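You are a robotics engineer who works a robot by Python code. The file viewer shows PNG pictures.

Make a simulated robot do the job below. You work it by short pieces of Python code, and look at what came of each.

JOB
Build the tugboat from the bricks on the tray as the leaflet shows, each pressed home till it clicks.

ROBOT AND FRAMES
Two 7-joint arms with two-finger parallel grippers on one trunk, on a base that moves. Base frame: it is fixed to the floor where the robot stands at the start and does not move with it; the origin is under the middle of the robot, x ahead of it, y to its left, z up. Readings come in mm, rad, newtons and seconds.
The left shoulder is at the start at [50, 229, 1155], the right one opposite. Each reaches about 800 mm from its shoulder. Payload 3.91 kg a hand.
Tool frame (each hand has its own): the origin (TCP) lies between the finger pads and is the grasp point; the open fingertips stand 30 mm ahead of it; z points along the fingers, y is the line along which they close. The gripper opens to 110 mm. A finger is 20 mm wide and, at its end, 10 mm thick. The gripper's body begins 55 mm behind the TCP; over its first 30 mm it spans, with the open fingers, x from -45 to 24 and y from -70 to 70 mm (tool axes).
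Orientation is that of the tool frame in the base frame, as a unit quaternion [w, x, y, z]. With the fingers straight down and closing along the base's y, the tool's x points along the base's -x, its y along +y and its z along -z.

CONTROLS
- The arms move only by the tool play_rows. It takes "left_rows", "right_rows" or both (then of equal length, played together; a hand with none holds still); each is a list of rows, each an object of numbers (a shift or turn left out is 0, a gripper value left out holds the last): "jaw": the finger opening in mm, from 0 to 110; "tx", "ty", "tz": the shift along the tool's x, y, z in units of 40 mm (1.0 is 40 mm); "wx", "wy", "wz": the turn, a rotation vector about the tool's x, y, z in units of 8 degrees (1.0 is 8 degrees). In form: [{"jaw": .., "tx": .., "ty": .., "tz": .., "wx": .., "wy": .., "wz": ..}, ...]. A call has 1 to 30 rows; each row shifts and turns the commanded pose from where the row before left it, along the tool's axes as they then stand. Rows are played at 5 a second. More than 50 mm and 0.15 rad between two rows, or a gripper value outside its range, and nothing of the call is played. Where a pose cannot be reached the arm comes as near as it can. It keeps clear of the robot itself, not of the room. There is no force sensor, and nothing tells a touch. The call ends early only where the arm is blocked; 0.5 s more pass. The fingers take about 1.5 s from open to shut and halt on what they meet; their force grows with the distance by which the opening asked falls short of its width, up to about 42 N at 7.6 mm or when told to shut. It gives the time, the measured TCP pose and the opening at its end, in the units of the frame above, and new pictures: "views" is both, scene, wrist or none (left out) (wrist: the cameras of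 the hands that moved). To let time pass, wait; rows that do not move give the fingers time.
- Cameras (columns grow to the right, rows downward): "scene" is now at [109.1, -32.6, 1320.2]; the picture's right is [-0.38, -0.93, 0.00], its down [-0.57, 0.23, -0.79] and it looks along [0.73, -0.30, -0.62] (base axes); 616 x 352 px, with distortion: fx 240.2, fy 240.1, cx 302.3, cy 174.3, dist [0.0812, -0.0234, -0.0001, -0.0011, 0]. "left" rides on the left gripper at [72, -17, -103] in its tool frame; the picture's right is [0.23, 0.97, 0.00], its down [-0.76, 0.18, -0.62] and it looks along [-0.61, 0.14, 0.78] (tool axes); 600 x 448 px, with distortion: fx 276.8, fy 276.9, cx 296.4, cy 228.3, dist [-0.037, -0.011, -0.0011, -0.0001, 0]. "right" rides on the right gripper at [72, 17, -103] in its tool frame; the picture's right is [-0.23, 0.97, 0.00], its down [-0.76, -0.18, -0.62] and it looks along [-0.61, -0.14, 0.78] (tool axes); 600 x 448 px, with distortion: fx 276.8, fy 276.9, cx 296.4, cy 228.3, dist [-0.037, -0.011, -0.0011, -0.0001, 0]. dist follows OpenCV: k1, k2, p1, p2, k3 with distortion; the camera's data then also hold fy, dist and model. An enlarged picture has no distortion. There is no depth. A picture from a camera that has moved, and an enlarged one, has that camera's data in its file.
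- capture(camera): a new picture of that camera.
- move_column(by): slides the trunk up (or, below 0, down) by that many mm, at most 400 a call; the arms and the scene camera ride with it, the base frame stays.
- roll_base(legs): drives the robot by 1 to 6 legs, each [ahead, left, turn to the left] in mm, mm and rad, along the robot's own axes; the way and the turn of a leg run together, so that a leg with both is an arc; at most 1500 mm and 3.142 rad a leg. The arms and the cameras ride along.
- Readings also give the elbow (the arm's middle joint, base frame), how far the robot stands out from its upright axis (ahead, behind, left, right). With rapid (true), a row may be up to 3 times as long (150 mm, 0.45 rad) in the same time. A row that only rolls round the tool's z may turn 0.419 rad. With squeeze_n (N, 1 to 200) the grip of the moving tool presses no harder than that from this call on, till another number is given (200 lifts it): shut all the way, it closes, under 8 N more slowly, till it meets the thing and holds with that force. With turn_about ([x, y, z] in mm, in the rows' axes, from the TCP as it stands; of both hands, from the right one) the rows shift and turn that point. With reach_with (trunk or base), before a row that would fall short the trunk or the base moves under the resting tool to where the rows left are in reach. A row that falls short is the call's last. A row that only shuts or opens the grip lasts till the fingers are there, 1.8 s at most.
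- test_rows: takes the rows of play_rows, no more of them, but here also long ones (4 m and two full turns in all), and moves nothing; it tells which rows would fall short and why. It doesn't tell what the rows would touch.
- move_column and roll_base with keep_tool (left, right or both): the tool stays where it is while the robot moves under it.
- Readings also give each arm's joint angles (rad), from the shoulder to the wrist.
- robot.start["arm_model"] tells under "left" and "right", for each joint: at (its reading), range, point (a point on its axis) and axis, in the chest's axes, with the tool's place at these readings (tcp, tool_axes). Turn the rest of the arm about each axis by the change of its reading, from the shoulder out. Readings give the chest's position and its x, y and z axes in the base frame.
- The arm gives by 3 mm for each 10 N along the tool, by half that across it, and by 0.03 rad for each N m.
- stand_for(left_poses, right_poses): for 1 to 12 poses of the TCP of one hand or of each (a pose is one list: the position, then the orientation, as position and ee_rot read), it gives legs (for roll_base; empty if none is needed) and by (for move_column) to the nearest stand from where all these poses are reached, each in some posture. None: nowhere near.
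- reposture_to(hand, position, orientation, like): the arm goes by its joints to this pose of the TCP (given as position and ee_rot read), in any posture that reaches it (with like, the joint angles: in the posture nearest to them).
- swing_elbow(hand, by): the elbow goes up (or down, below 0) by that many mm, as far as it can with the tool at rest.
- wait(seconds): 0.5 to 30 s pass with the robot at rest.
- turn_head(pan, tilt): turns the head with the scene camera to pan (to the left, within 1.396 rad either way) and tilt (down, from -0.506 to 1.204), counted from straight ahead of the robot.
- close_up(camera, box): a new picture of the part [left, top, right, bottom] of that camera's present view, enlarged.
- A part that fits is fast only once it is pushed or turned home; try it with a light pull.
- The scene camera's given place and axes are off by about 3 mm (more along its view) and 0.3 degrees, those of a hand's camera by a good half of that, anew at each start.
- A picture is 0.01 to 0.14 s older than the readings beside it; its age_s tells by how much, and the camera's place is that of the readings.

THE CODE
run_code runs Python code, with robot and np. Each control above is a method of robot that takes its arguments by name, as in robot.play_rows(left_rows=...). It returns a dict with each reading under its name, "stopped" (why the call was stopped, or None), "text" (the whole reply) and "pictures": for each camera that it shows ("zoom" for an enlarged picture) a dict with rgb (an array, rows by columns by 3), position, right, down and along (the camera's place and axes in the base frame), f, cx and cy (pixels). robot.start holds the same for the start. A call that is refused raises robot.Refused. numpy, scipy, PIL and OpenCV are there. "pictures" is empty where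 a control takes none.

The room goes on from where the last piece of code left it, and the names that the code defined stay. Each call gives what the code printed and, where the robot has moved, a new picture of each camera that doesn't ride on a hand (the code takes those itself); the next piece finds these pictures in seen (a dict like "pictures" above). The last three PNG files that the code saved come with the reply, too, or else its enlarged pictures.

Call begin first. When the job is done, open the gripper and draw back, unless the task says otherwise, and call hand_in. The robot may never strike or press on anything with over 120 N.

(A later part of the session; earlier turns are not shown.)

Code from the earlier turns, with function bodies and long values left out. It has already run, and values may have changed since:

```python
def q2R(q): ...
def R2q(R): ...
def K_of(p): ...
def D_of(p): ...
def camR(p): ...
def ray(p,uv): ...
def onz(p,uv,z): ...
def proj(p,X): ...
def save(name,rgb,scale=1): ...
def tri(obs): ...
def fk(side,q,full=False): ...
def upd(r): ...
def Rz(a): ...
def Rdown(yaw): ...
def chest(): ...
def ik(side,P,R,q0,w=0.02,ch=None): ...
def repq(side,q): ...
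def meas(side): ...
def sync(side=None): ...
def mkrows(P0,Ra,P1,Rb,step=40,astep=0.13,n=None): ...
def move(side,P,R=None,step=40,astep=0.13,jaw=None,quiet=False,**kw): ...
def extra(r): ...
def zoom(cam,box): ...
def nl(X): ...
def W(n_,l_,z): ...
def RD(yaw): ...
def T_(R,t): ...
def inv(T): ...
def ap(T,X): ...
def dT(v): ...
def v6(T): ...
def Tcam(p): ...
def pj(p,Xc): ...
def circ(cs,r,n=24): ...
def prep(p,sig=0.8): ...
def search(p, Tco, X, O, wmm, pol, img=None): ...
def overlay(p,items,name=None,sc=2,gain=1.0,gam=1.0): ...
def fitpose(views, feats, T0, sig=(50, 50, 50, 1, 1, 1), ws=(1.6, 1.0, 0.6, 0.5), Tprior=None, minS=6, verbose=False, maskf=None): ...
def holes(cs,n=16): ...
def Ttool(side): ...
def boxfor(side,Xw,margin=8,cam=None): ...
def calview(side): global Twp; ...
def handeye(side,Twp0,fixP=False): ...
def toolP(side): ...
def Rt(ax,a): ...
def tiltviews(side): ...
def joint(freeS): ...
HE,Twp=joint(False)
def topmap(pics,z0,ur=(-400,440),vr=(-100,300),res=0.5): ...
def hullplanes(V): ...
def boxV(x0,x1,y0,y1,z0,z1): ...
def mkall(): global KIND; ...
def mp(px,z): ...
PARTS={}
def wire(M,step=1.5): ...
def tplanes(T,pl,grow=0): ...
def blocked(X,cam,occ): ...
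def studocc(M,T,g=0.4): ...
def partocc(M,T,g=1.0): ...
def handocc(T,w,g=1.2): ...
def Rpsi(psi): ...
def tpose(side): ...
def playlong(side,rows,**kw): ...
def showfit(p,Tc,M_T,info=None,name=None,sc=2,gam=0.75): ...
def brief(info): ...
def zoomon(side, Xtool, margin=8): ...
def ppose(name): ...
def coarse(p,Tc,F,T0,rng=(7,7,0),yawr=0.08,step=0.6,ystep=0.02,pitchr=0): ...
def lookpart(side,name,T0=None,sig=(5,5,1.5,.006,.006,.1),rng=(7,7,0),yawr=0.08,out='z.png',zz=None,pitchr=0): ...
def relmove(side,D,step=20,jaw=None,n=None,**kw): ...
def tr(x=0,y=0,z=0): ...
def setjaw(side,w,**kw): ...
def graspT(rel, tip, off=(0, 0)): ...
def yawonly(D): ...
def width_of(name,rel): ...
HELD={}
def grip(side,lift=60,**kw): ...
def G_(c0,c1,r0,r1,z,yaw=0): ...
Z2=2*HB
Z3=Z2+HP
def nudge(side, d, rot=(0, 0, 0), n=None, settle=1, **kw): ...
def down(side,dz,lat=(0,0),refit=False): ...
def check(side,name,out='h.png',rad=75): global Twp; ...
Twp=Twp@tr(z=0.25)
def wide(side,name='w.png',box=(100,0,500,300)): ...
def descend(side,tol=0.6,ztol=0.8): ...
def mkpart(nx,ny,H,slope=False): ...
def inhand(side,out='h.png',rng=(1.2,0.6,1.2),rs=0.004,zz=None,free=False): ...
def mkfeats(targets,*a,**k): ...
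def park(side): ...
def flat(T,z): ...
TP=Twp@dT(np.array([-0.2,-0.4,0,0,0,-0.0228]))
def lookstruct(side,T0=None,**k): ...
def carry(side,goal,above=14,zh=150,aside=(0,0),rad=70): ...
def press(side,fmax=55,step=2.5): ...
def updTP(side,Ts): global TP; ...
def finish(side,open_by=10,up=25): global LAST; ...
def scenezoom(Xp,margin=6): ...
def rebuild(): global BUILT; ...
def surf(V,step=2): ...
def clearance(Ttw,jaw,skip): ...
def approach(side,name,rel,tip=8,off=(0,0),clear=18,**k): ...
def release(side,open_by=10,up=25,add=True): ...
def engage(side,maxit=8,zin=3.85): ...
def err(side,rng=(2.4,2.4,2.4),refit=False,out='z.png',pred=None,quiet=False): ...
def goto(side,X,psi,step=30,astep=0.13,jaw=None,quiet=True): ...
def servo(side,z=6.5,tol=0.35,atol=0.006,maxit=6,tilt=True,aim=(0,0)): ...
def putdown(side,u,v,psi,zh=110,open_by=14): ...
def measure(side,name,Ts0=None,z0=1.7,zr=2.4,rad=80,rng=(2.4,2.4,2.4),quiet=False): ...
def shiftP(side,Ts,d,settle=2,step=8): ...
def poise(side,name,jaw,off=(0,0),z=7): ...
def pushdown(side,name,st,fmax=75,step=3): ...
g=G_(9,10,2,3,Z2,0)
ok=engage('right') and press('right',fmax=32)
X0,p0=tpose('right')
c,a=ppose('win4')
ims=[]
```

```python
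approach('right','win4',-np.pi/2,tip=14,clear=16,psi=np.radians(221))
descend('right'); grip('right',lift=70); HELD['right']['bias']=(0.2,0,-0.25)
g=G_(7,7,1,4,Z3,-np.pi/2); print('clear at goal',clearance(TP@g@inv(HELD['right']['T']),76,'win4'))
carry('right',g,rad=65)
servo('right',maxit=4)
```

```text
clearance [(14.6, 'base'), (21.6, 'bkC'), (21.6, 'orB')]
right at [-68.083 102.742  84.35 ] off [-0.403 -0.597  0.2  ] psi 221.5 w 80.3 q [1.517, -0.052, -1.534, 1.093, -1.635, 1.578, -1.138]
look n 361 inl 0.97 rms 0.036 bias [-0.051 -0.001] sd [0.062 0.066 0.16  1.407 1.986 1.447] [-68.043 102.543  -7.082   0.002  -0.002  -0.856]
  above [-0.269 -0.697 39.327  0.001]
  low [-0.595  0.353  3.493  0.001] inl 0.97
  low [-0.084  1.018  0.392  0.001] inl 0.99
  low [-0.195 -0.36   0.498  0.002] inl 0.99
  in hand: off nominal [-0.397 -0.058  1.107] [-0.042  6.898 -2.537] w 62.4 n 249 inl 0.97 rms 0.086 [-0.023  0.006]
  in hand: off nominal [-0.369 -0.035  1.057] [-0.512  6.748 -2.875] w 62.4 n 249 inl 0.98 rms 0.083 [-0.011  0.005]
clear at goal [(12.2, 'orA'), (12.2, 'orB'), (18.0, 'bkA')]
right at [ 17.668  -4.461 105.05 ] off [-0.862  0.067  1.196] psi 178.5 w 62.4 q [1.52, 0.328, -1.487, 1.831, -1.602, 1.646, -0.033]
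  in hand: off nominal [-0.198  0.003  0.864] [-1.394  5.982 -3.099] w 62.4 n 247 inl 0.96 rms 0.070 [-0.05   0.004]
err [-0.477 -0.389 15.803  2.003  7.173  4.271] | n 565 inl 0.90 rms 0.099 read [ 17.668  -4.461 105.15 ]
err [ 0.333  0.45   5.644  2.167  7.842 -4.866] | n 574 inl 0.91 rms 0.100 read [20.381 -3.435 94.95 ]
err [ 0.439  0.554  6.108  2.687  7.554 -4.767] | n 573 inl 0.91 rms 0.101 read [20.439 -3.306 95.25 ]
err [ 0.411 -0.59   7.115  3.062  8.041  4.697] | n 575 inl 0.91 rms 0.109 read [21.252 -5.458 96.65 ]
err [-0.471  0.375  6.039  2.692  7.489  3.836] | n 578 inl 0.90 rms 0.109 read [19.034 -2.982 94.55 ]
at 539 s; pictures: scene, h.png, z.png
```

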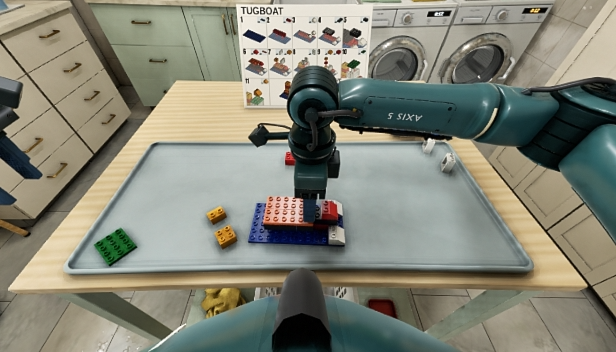

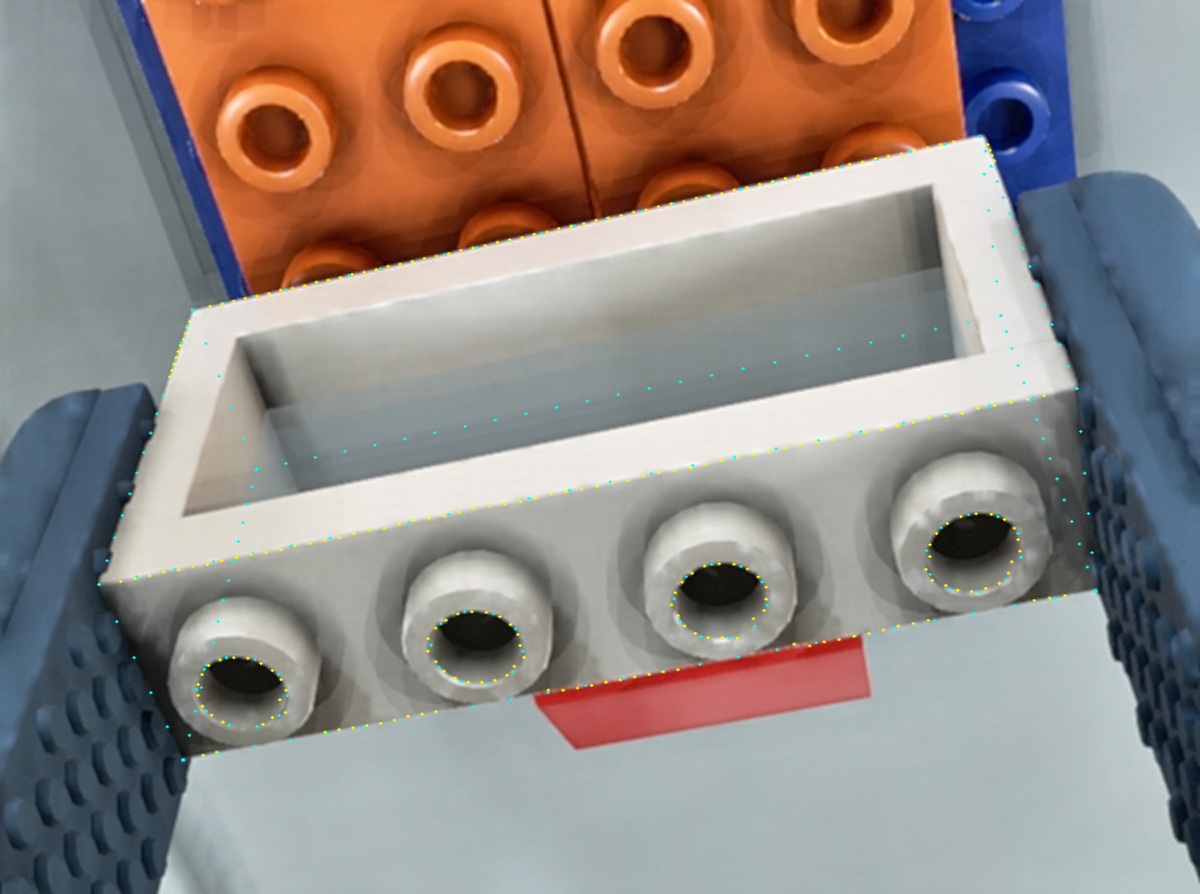

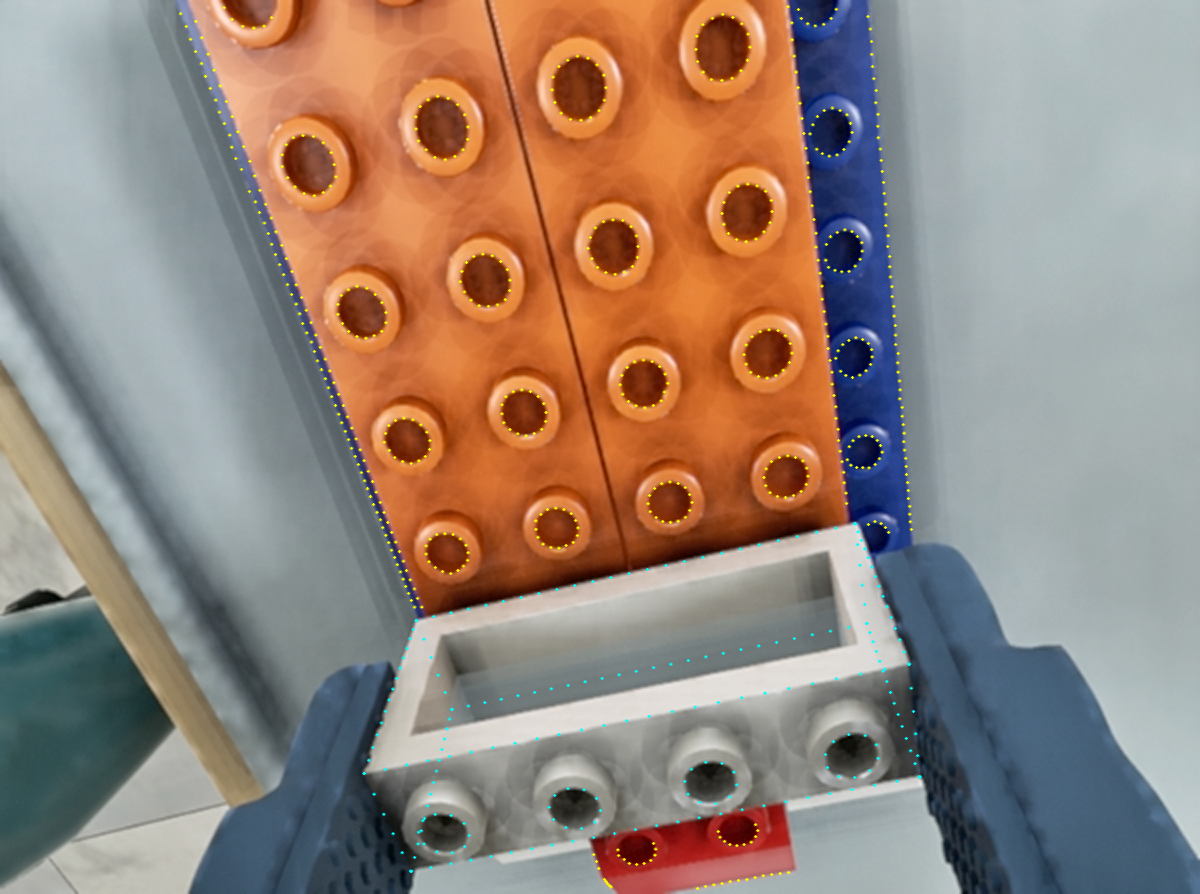

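```python
ok=engage('right') and press('right',fmax=32)
if ok: finish('right',up=35)
```

```text
err [-0.689 -0.486  5.339  3.112  8.189  3.76 ] | n 576 inl 0.90 rms 0.102 read [18.664 -4.832 93.75 ]
      commanded z 4.7  -> about 2 N
err [ 0.416 -0.429  3.85   2.818  8.608  3.55 ] | n 563 inl 0.91 rms 0.113 read [19.645 -4.034 93.25 ]
      commanded z 3.4  -> about 1 N
err [0.449 0.17  3.81  2.055 7.966 2.942] | n 578 inl 0.90 rms 0.113 read [19.799 -4.724 94.05 ]
      commanded z 2.6  -> about 4 N
err [ 0.137 -0.271  3.34   2.909  8.609 -1.94 ] | n 588 inl 0.90 rms 0.110 read [18.652 -4.516 92.65 ]
      commanded z 2.6  -> about 3 N
engaged
  in hand: off nominal [-0.179  0.028  0.806] [-1.452  5.607 -3.129] w 62.4 n 249 inl 0.97 rms 0.067 [-0.057  0.004]
err [ 0.125 -0.232  3.16   4.185  7.752 -2.406] | n 604 inl 0.92 rms 0.104 read [18.652 -4.516 92.35 ]
      commanded z 0.1  -> about 10 N
  in hand: off nominal [-0.178  0.027  0.796] [-1.424  5.504 -3.106] w 62.4 n 249 inl 0.97 rms 0.068 [-0.059  0.004]
err [ 0.116 -0.222  2.673  5.197  8.715 -2.523] | n 613 inl 0.92 rms 0.115 read [19.491 -3.344 92.55 ]
      commanded z -2.4  -> about 17 N
  in hand: off nominal [-0.279 -0.031  0.893] [-0.933  4.768 -2.773] w 62.4 n 245 inl 0.96 rms 0.078 [-0.05   0.004]
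err [ 0.185 -0.284  0.388  5.137  7.829 -2.775] | n 600 inl 0.93 rms 0.105 read [18.487 -4.365 88.05 ]
      commanded z -4.9  -> about 18 N
  in hand: off nominal [-0.249 -0.005  0.827] [-0.766  4.457 -2.856] w 62.4 n 234 inl 0.94 rms 0.072 [-0.053  0.004]
err [ 0.162 -0.248 -0.017  4.173  9.836 -2.674] | n 594 inl 0.93 rms 0.103 read [18.581 -4.329 87.55 ]
      commanded z -7.4  -> about 25 N
  in hand: off nominal [-0.261 -0.005  0.839] [-0.992  4.297 -2.701] w 62.4 n 236 inl 0.95 rms 0.071 [-0.057  0.004]
err [ 0.166 -0.269 -0.12   2.63   9.011 -2.56 ] | n 581 inl 0.93 rms 0.092 read [19.514 -3.121 88.75 ]
      commanded z -9.9  -> about 33 N
home
   plate now [-4.371 -2.446 -0.02 ]
check win4 [ 0.174 -0.044  0.124  6.702  4.628 -0.375] n 312 inl 0.95 rms 0.084 bias [-0.058  0.007] sd [0.071 0.077 0.163 1.88  2.312 1.883]
   plate moved [ -5.175  -3.115  -0.827  -2.63   -2.548 -20.147]
   plate now [-5.175 -3.115 -0.02 ]
at 546 s; pictures: scene, z.png, h.png
```

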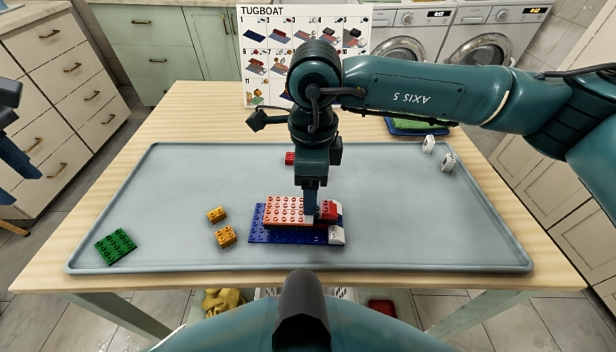

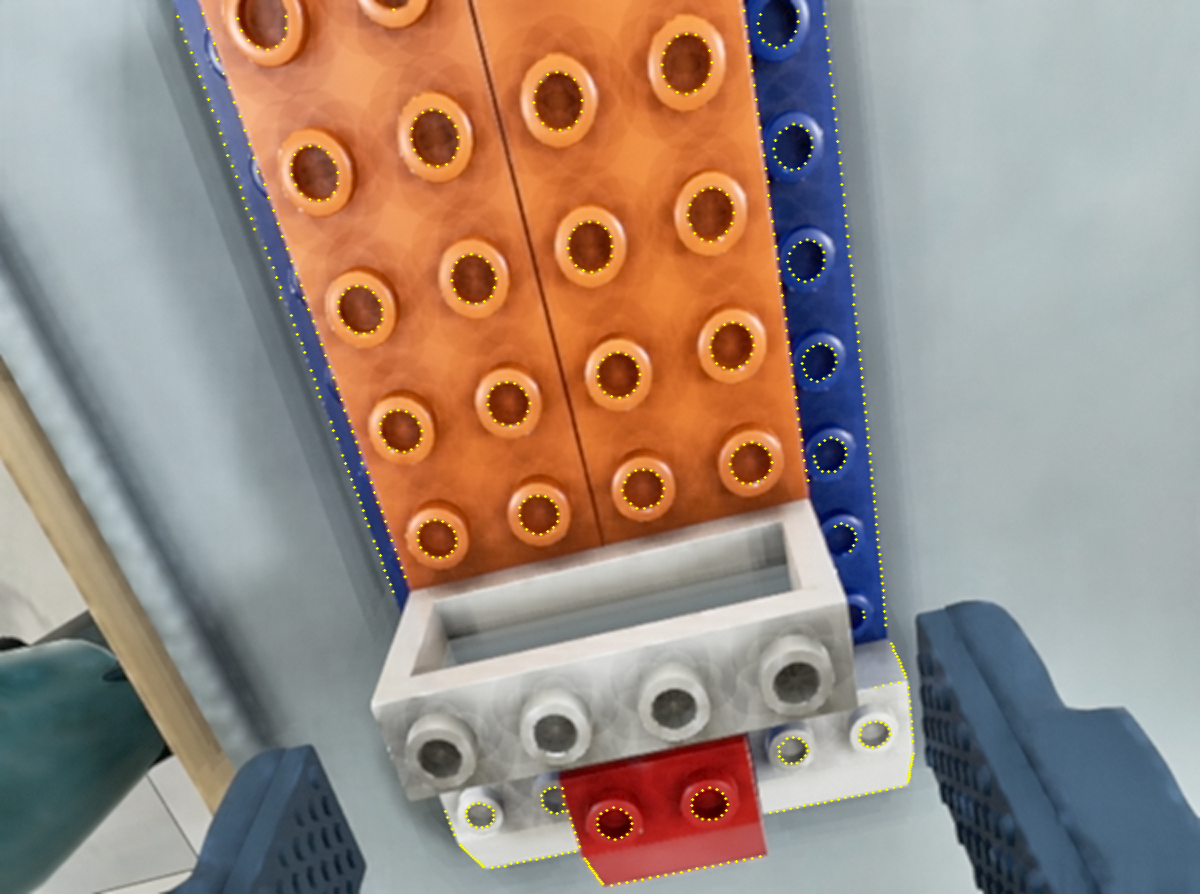

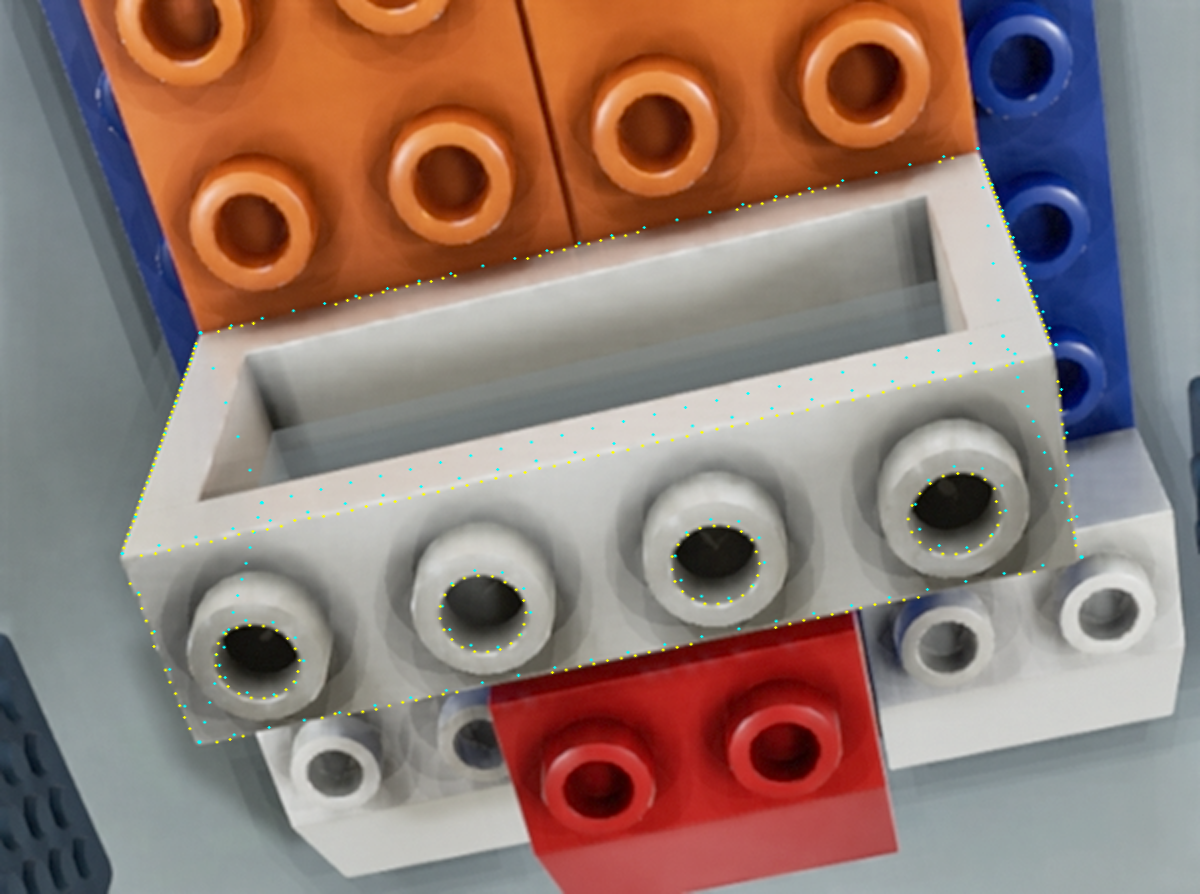

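```python
ZH=190
def park(side):
    X0,p0=tpose(side); goto(side,[X0[0],X0[1],max(X0[2],ZH)],p0)
    goto(side,[-400 if side=='left' else 410,-50,ZH],0 if side=='left' else np.pi,step=40)
approach('right','y2',np.pi,tip=8,zh=ZH)
descend('right'); grip('right'); HELD['right']['bias']=(0.2,0,-0.25)
g=G_(2,3,2,3,Z3,0); print('clear at goal',clearance(TP@g@inv(HELD['right']['T']),44,'y2'))
carry('right',g,rad=65,zh=ZH)
servo('right',maxit=4)
ok=engage('right') and press('right',fmax=32)
if ok: finish('right',up=30)
```

```text
clearance [(57.5, 'r2'), (57.6, 'base'), (64.3, 'wsB')]
right at [ 47.459 142.682  64.05 ] off [ 0.959  2.182 -0.9  ] psi 139.7 w 49.7 q [1.508, 0.237, -1.581, 1.225, -1.62, 1.525, 0.134]
look n 203 inl 0.96 rms 0.064 bias [-0.013 -0.002] sd [0.13  0.119 0.311 4.588 3.392 3.388] [ 44.604 142.815  -7.496  -0.003   0.002  -0.683]
  above [ 0.224  0.042 25.829  0.006]
  low [ 1.173  0.515  3.283 -0.003] inl 1.00
  low [-0.957 -0.274  0.294 -0.004] inl 0.98
  in hand: off nominal [-0.78  -0.103  0.104] [ 1.488  2.074 -1.838] w 30.3 n 174 inl 0.96 rms 0.087 [ 0.026 -0.003]
  in hand: off nominal [-0.852 -0.033  0.198] [ 0.203  1.037 -1.93 ] w 30.3 n 174 inl 0.99 rms 0.082 [ 0.011 -0.002]
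clear at goal [(3.7, 'orA'), (3.7, 'orB'), (10.1, 'bkC')]
right at [-53.549  -1.023  97.65 ] off [0.506 1.08  0.652] psi 178.9 w 30.3 q [1.553, 0.094, -1.557, 1.614, -1.587, 1.588, -0.017]
  in hand: off nominal [-0.662 -0.003 -0.091] [ 0.956  1.079 -1.784] w 30.3 n 171 inl 0.98 rms 0.072 [-0.036 -0.001]
err [ 0.429 -0.012 14.585 -2.029 -5.919  4.284] | n 638 inl 0.84 rms 0.118 read [-53.549  -1.023  97.85 ]
err [-0.508 -0.936  6.308 -1.487 -5.599 -4.192] | n 624 inl 0.86 rms 0.105 read [-52.865  -3.116  87.35 ]
err [-0.357  0.242  6.283 -2.567 -4.442 -4.603] | n 616 inl 0.86 rms 0.096 read [-55.222  -1.121  87.95 ]
err [-0.333  0.27   6.339 -2.036 -5.489 -4.445] | n 616 inl 0.87 rms 0.097 read [-55.129  -1.086  87.95 ]
aligned
err [ 0.44   0.401  5.168 -2.047 -5.61  -4.786] | n 601 inl 0.86 rms 0.105 read [-53.984  -0.439  86.85 ]
      commanded z 5.0  -> about 0 N
err [ 0.155  0.39   3.828 -2.162 -6.014 -4.412] | n 599 inl 0.85 rms 0.107 read [-54.576  -2.266  86.05 ]
      commanded z 3.7  -> about 0 N
err [ 0.172 -0.074  3.256 -1.692 -3.549 -1.223] | n 570 inl 0.84 rms 0.101 read [-54.576  -2.266  85.55 ]
      commanded z 2.6  -> about 2 N
engaged
  in hand: off nominal [-0.678 -0.01  -0.029] [ 0.681  1.786 -1.815] w 30.3 n 173 inl 0.97 rms 0.071 [-0.029 -0.002]
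err [ 0.163 -0.079  2.759  1.229 -0.134  5.832] | n 562 inl 0.83 rms 0.104 read [-53.033  -1.256  84.35 ]
      commanded z 0.1  -> about 9 N
  in hand: off nominal [-0.689 -0.021 -0.007] [ 0.558  1.746 -1.898] w 30.3 n 174 inl 0.97 rms 0.078 [-0.022 -0.002]
err [ 0.159 -0.063  2.521  2.733  0.988  2.826] | n 554 inl 0.85 rms 0.102 read [-52.905  -1.314  84.15 ]
      commanded z -2.4  -> about 16 N
  in hand: off nominal [-0.763 -0.053  0.034] [ 1.356  0.379 -1.585] w 30.3 n 174 inl 0.96 rms 0.087 [-0.025 -0.002]
err [ 0.156 -0.128 -0.249  1.537 -3.884  1.781] | n 524 inl 0.86 rms 0.094 read [-54.48   -3.085  82.65 ]
      commanded z -4.9  -> about 16 N
  in hand: off nominal [-0.767 -0.049  0.037] [ 1.788  0.329 -1.216] w 30.3 n 174 inl 0.97 rms 0.089 [-0.04  -0.002]
err [ 0.167 -0.133 -0.283  1.561 -2.701  1.296] | n 527 inl 0.86 rms 0.105 read [-54.48   -3.085  82.65 ]
      commanded z -7.4  -> about 24 N
  in hand: off nominal [-0.768 -0.048  0.042] [ 1.689  0.434 -1.216] w 30.3 n 174 inl 0.97 rms 0.089 [-0.04  -0.002]
err [ 0.173 -0.125 -0.303  1.832 -2.443  1.381] | n 522 inl 0.84 rms 0.094 read [-54.48   -3.085  82.65 ]
      commanded z -9.9  -> about 32 N
home
   plate now [-6.04  -4.139 -0.026]
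check y2 [ 0.46  -0.19  -0.817 -7.786 -0.183 -0.405] n 202 inl 0.99 rms 0.078 bias [-0.025 -0.001] sd [0.141 0.156 0.313 7.032 4.079 3.786]
   plate moved [ -5.297  -2.75   -0.862   2.396   0.213 -25.313]
   plate now [-5.297 -2.75  -0.025]
at 573 s; pictures: scene, z.png, h.png
```

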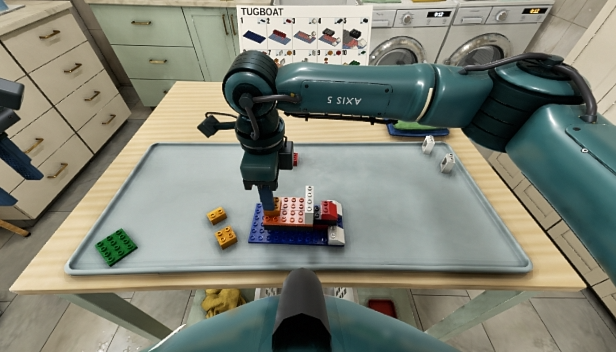

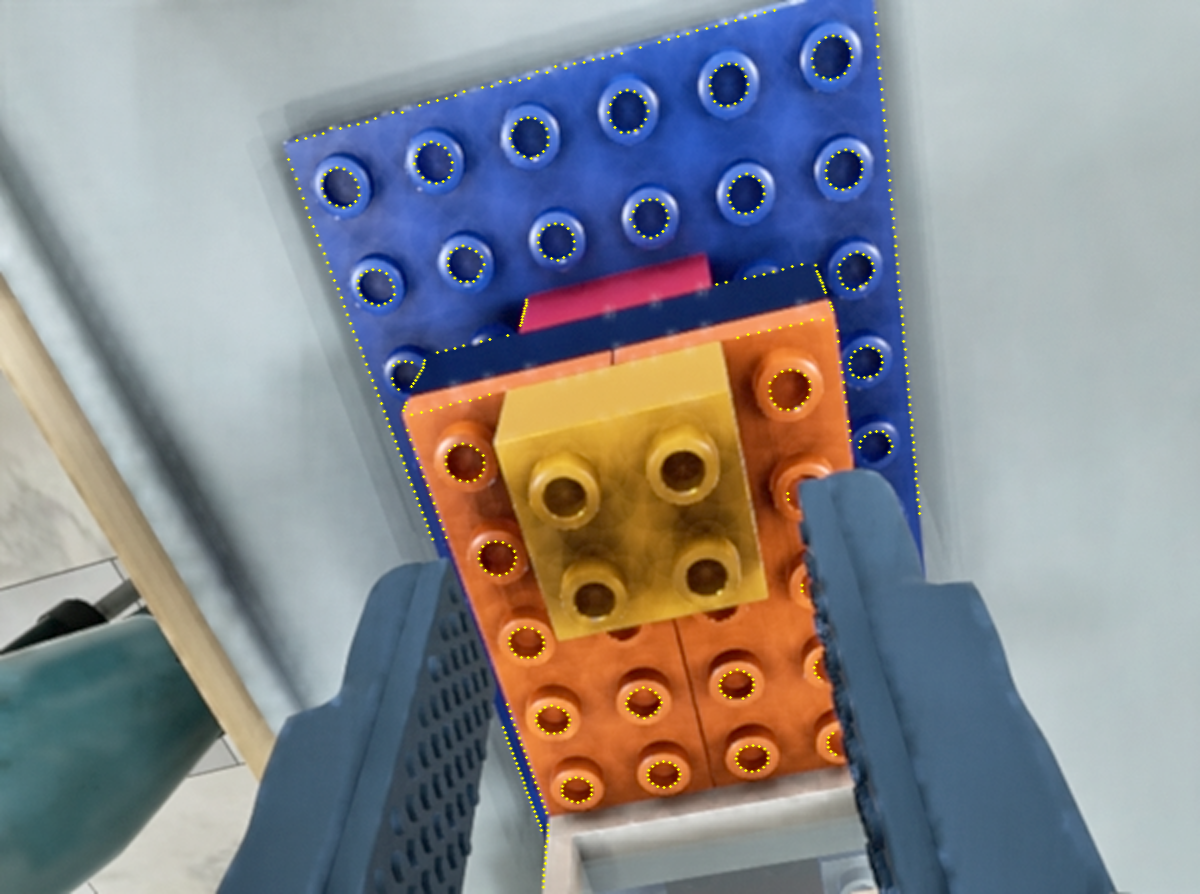

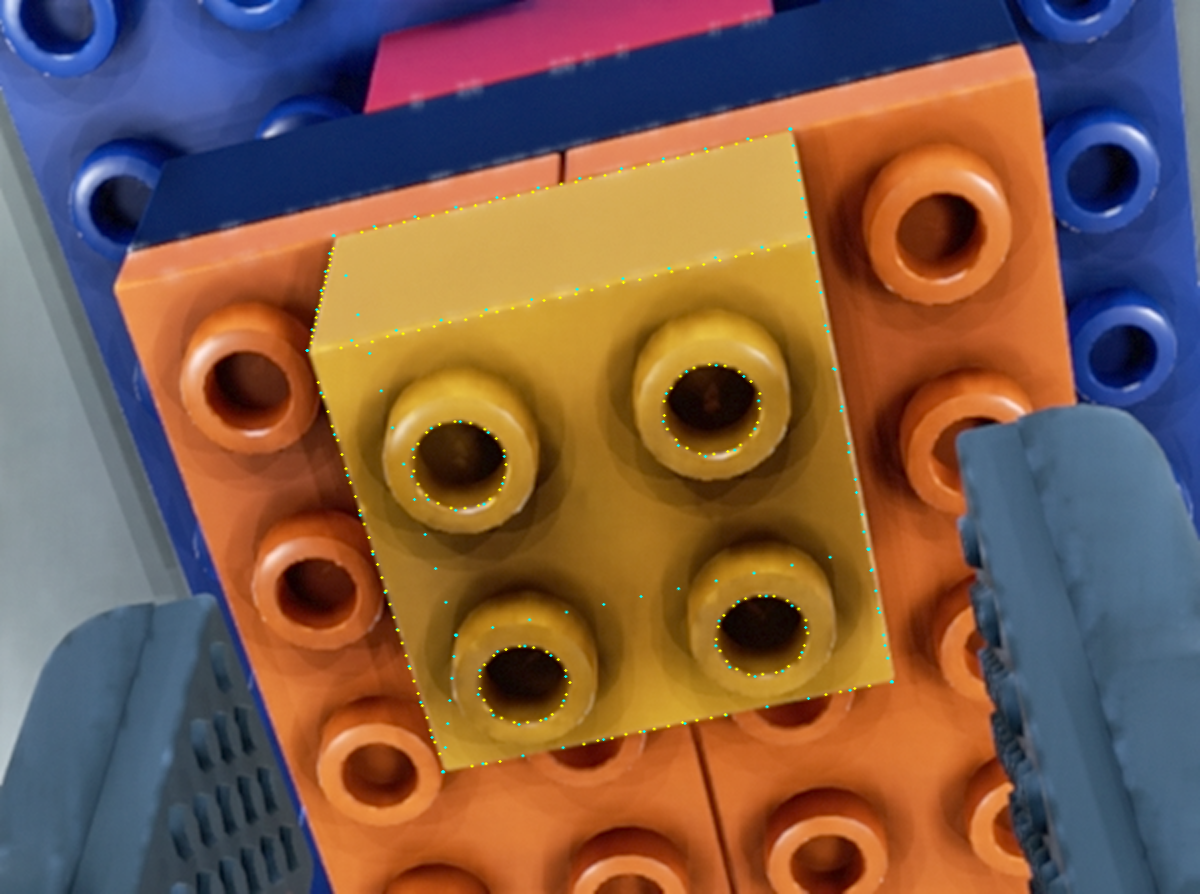

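```python
approach('right','w2B',np.pi,tip=11,off=(-3.5,0),clear=16,zh=ZH)
def footprint(side,w,name='w.png'):
    zz=zoom(side,[140,40,460,280]); Gd=HELD[side]['T']@inv(HELD[side]['G'])
    fp=np.vstack([[[x,s*y,30] for x in np.linspace(-10,10,9) for y in (w/2,w/2+10)] for s in(-1,1)])
    overlay(zz,[(pj(zz,ap(inv(HE[side])@Gd,fp)),(255,0,0))],name)
footprint('right',32)
```

```text
clearance [(32.7, 'w2A'), (275.1, 'wsB'), (276.0, 'base')]
right at [372.516 174.486  84.65 ] off [ 1.725 -1.491  0.5  ] psi 73.4 w 31.1 q [1.538, 0.824, -1.559, 1.138, -1.585, 1.553, 0.618]
look n 139 inl 0.98 rms 0.049 bias [-0.007  0.   ] sd [0.192 0.153 0.476 3.406 2.715 4.614] [369.788 171.531  -6.469  -0.001  -0.002  -1.853]
at 580 s; pictures: scene, z.png, w.png
```

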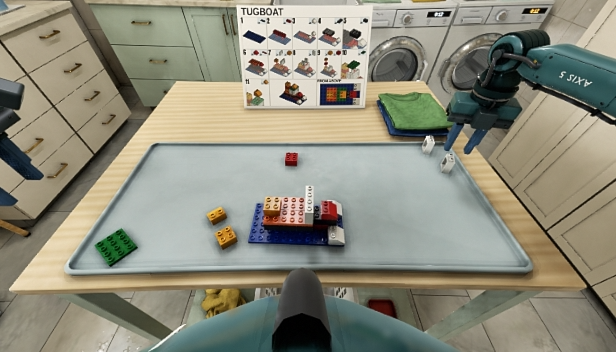

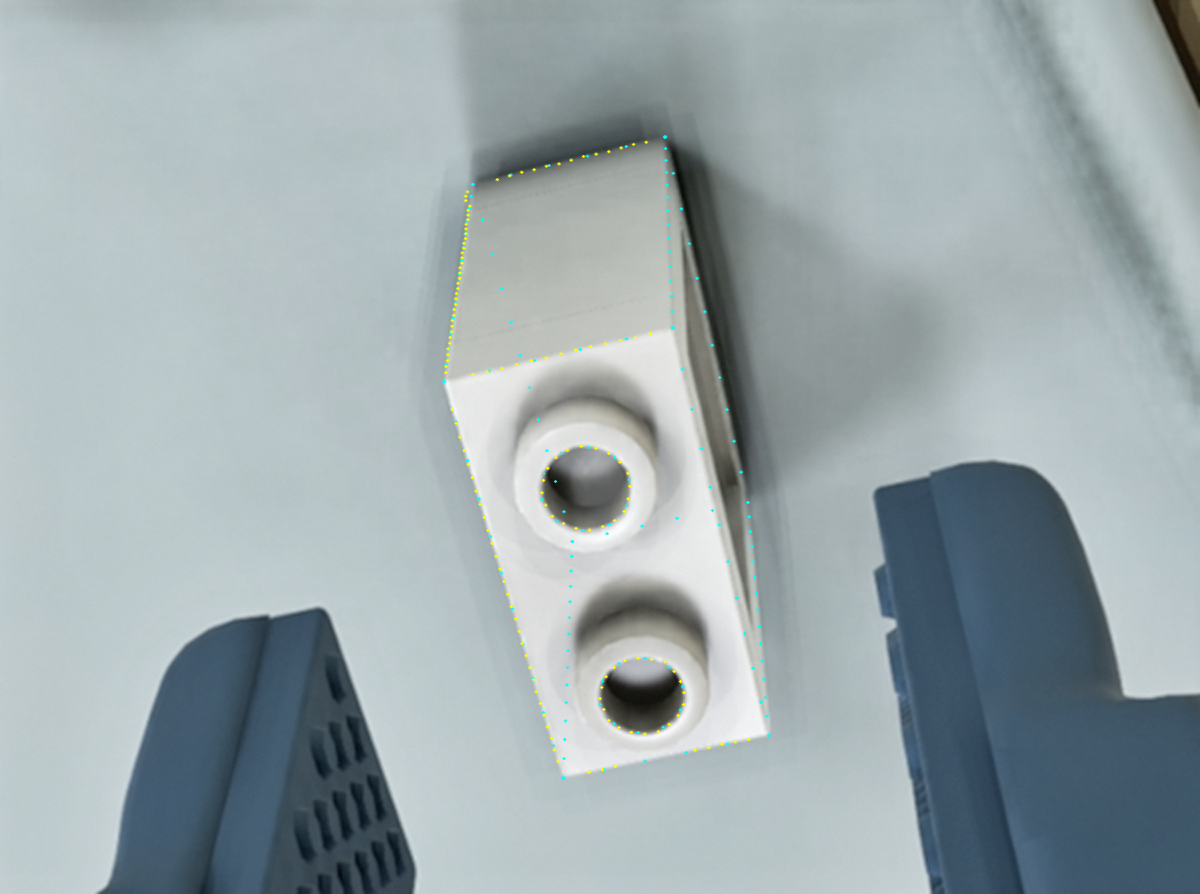

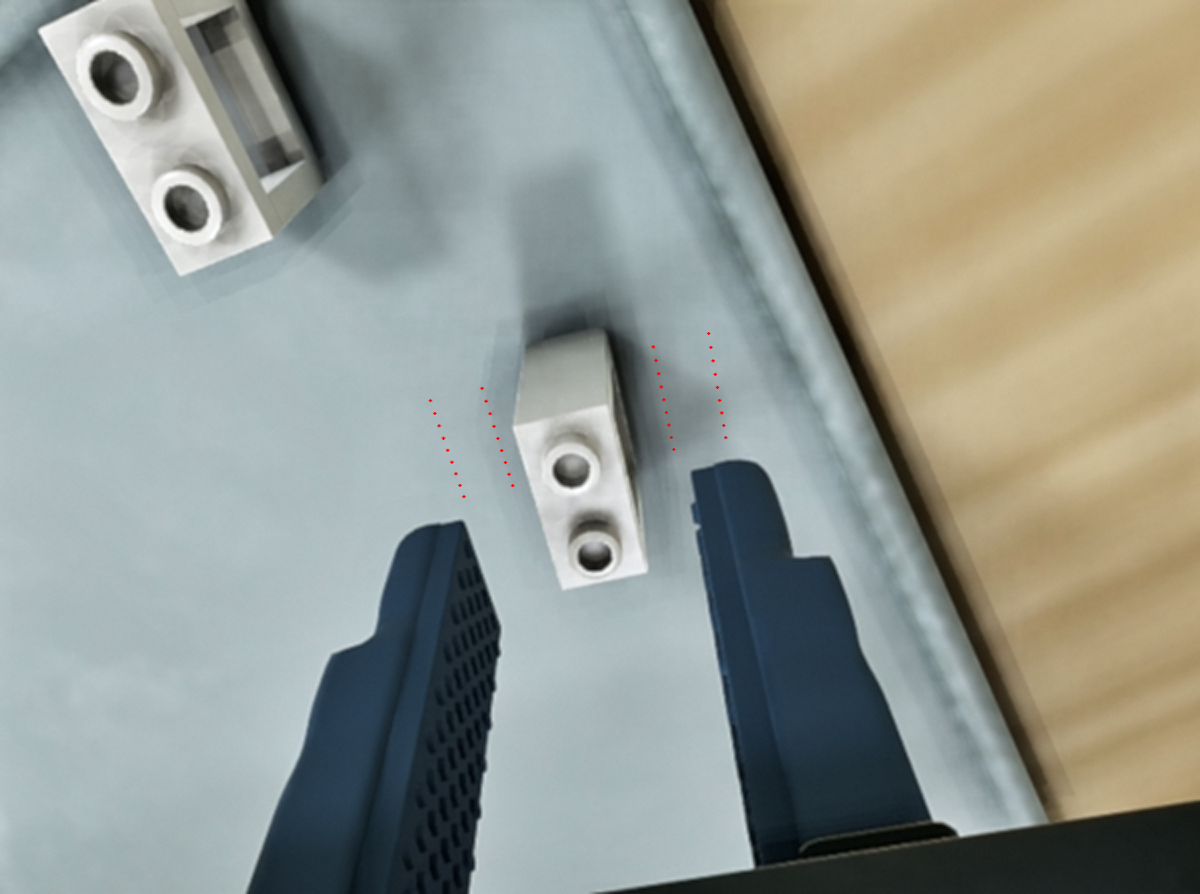

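```python
descend('right'); grip('right',lift=70); HELD['right']['bias']=(0.15,0,-0.2)
g=G_(5,6,1,1,Z3,0); print('clear at goal',clearance(TP@g@inv(HELD['right']['T']),26,'w2B'))
carry('right',g,rad=65,zh=ZH+10,aside=(-5,0))
```

```text
above [-0.216  0.633 42.155  0.001]
  low [-0.153  0.046  1.823 -0.005] inl 0.86
  low [ 0.05  -0.073 -0.47   0.005] inl 0.87
  in hand: off nominal [-0.058  0.018 -0.702] [ 1.798 -0.68  -2.95 ] w 14.8 n 98 inl 0.95 rms 0.072 [-0.01 -0.  ]
  in hand: off nominal [ 0.011  0.092 -0.834] [ 0.509 -0.071 -2.491] w 14.7 n 91 inl 0.91 rms 0.097 [0.044 0.   ]
clear at goal [(5.7, 'orA'), (5.8, 'orB'), (7.7, 'win4')]
right at [-15.54  -24.926 100.45 ] off [-1.149  1.705  1.484] psi 178.3 w 14.7 q [1.555, 0.223, -1.552, 1.815, -1.583, 1.592, 0.065]
  in hand: off nominal [ 0.135  0.118 -1.017] [ 1.344  1.374 -2.745] w 14.7 n 102 inl 0.88 rms 0.066 [ 0.023 -0.001]
err [-5.843  0.581 15.279 -0.783 -1.403 -2.802] | n 638 inl 0.90 rms 0.109 read [-15.505 -25.02  100.55 ]
at 595 s; pictures: scene, h.png, z.png
```

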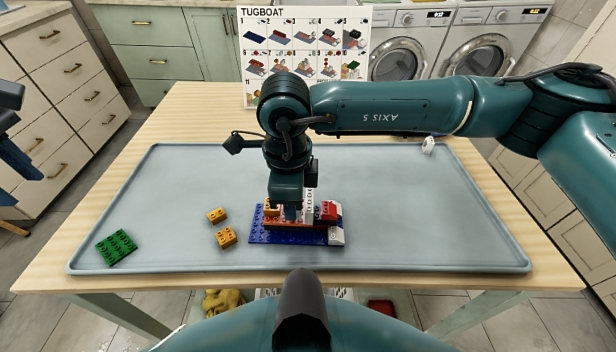

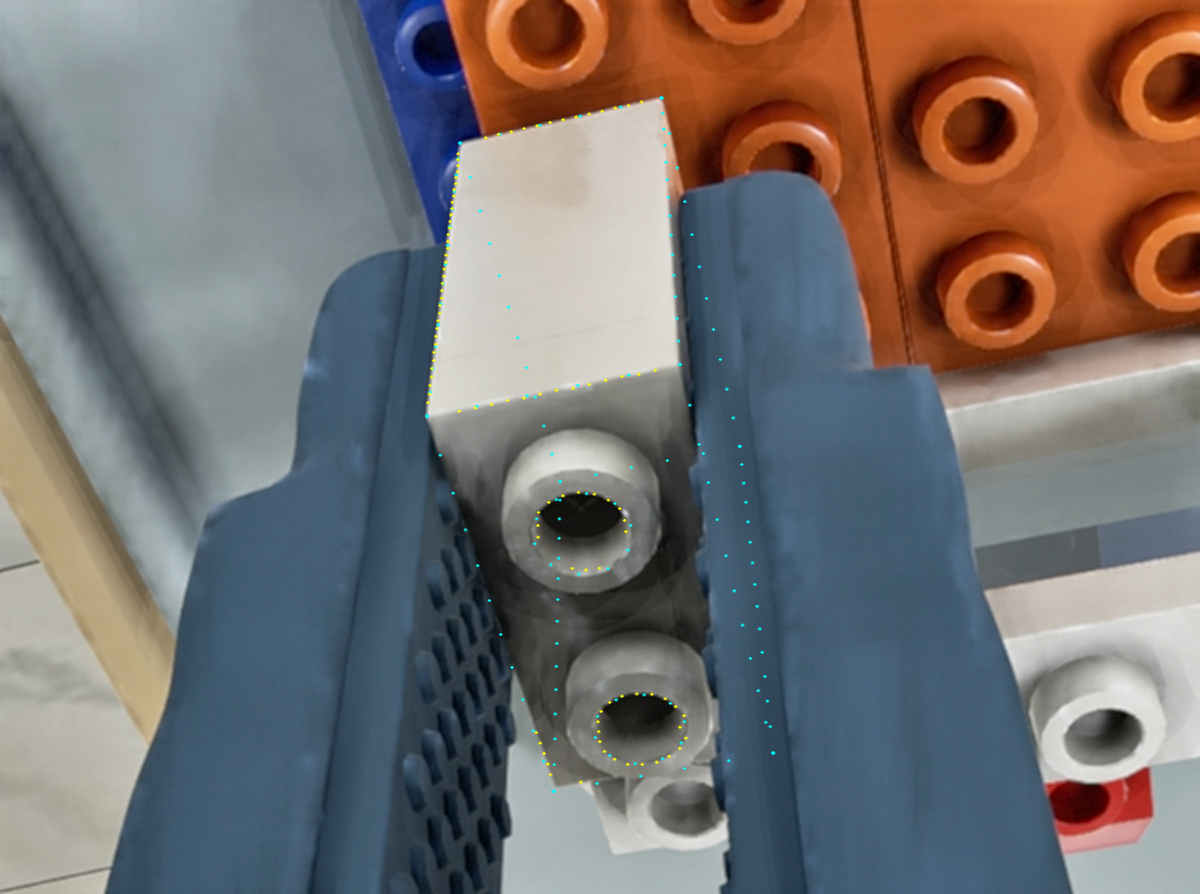

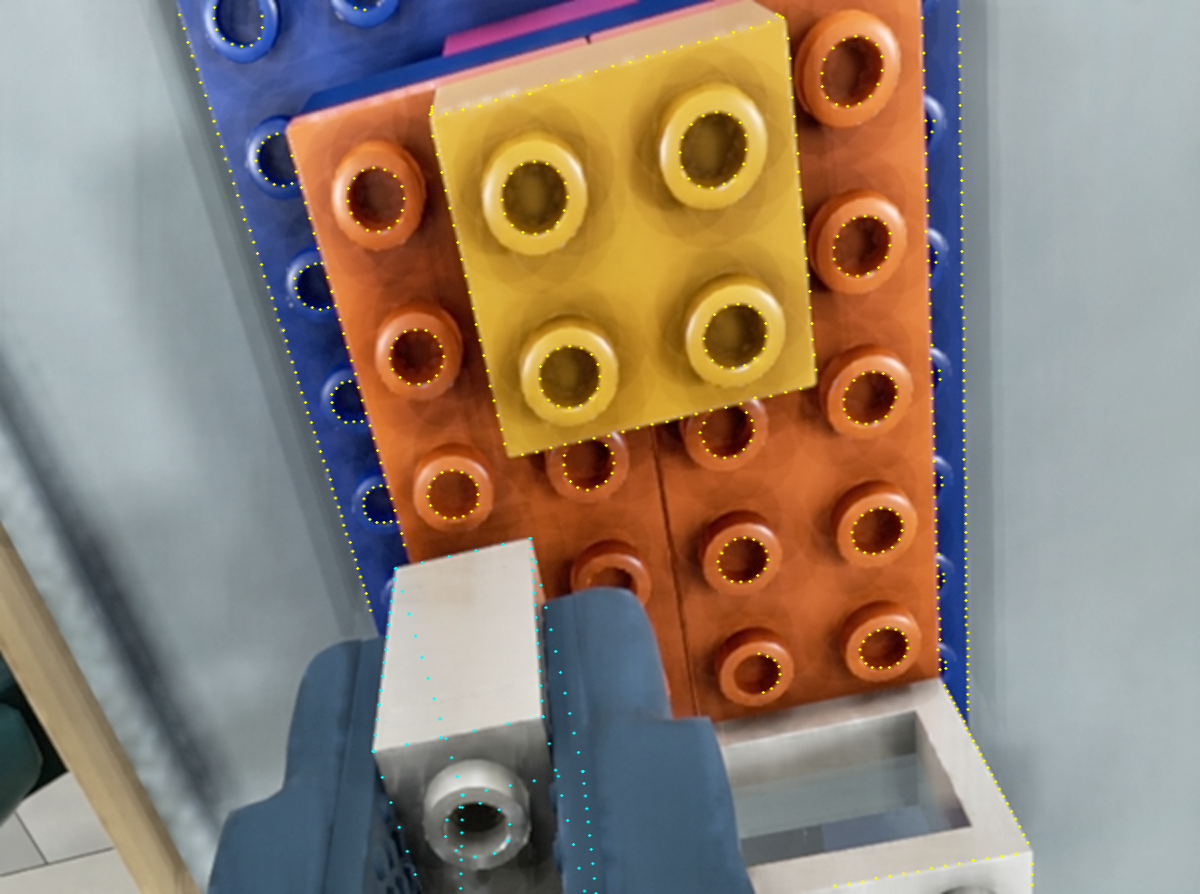

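```python
servo('right',aim=(-1.5,0),tol=0.8,maxit=3); servo('right',aim=(-0.1,0),maxit=4)
ok=engage('right') and press('right',fmax=20,step=1.6)
```

```text
err [-1.943 -0.099  6.908  0.396 -1.372 -2.796] | n 620 inl 0.88 rms 0.099 read [-11.524 -25.653  92.15 ]
aligned
err [-0.376  0.389  7.074 -0.098 -1.056 -2.862] | n 595 inl 0.89 rms 0.098 read [ -9.449 -26.9    91.55 ]
err [-0.395  0.401  7.032 -0.091 -0.99  -2.792] | n 590 inl 0.89 rms 0.094 read [ -9.542 -26.935  91.55 ]
err [-0.455  0.365  5.993 -0.183 -0.992 -2.463] | n 595 inl 0.89 rms 0.101 read [ -9.37  -25.694  90.85 ]
err [-0.409  0.409  6.02   0.241 -0.77  -1.978] | n 594 inl 0.91 rms 0.102 read [ -9.37  -25.694  90.95 ]
err [-0.418  0.389  5.069 -0.291 -0.81  -2.885] | n 591 inl 0.87 rms 0.105 read [ -9.871 -26.632  89.85 ]
      commanded z 4.7  -> about 1 N
err [-0.15  -0.028  3.806  0.525  0.448 -5.003] | n 589 inl 0.90 rms 0.090 read [ -8.511 -27.401  89.55 ]
      commanded z 3.4  -> about 1 N
err [-0.143 -0.014  3.716  0.11   0.106 -4.98 ] | n 590 inl 0.89 rms 0.089 read [ -8.546 -27.307  89.45 ]
      commanded z 2.6  -> about 4 N
engaged
  in hand: off nominal [ 0.062  0.093 -0.845] [ 1.212  1.726 -2.417] w 14.7 n 104 inl 0.88 rms 0.069 [-0.005 -0.001]
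err [-0.056 -0.014  3.068  1.225 -0.617 -4.886] | n 586 inl 0.88 rms 0.094 read [ -8.852 -26.781  87.25 ]
      commanded z 1.0  -> about 7 N
  in hand: off nominal [-0.071  0.043 -0.595] [ 0.928  1.657 -1.894] w 14.7 n 106 inl 0.89 rms 0.073 [-0.047 -0.001]
err [ 0.092 -0.079  1.605  2.47   1.497 -4.824] | n 576 inl 0.90 rms 0.097 read [ -8.723 -26.839  86.45 ]
      commanded z -0.6  -> about 7 N
  in hand: off nominal [-0.168  0.013 -0.459] [ 0.997  1.505 -2.237] w 14.7 n 100 inl 0.93 rms 0.073 [-0.055 -0.001]
err [ 0.169 -0.123  0.078  1.103  2.382 -5.032] | n 579 inl 0.90 rms 0.081 read [ -9.53  -27.251  86.55 ]
      commanded z -2.2  -> about 8 N
  in hand: off nominal [-0.18   0.005 -0.455] [ 0.961  1.495 -2.115] w 14.7 n 100 inl 0.93 rms 0.074 [-0.046 -0.001]
err [ 0.178 -0.13  -0.109  2.362  2.275 -5.287] | n 580 inl 0.89 rms 0.083 read [ -9.588 -27.38   86.55 ]
      commanded z -3.8  -> about 12 N
  in hand: off nominal [-0.18   0.008 -0.455] [ 0.802  1.511 -2.139] w 14.7 n 99 inl 0.92 rms 0.077 [-0.041 -0.001]
err [ 0.183 -0.125 -0.109  2.534  2.234 -5.113] | n 581 inl 0.88 rms 0.094 read [ -9.588 -27.38   86.55 ]
      commanded z -5.4  -> about 18 N
home
at 603 s; pictures: scene, h.png, z.png
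```

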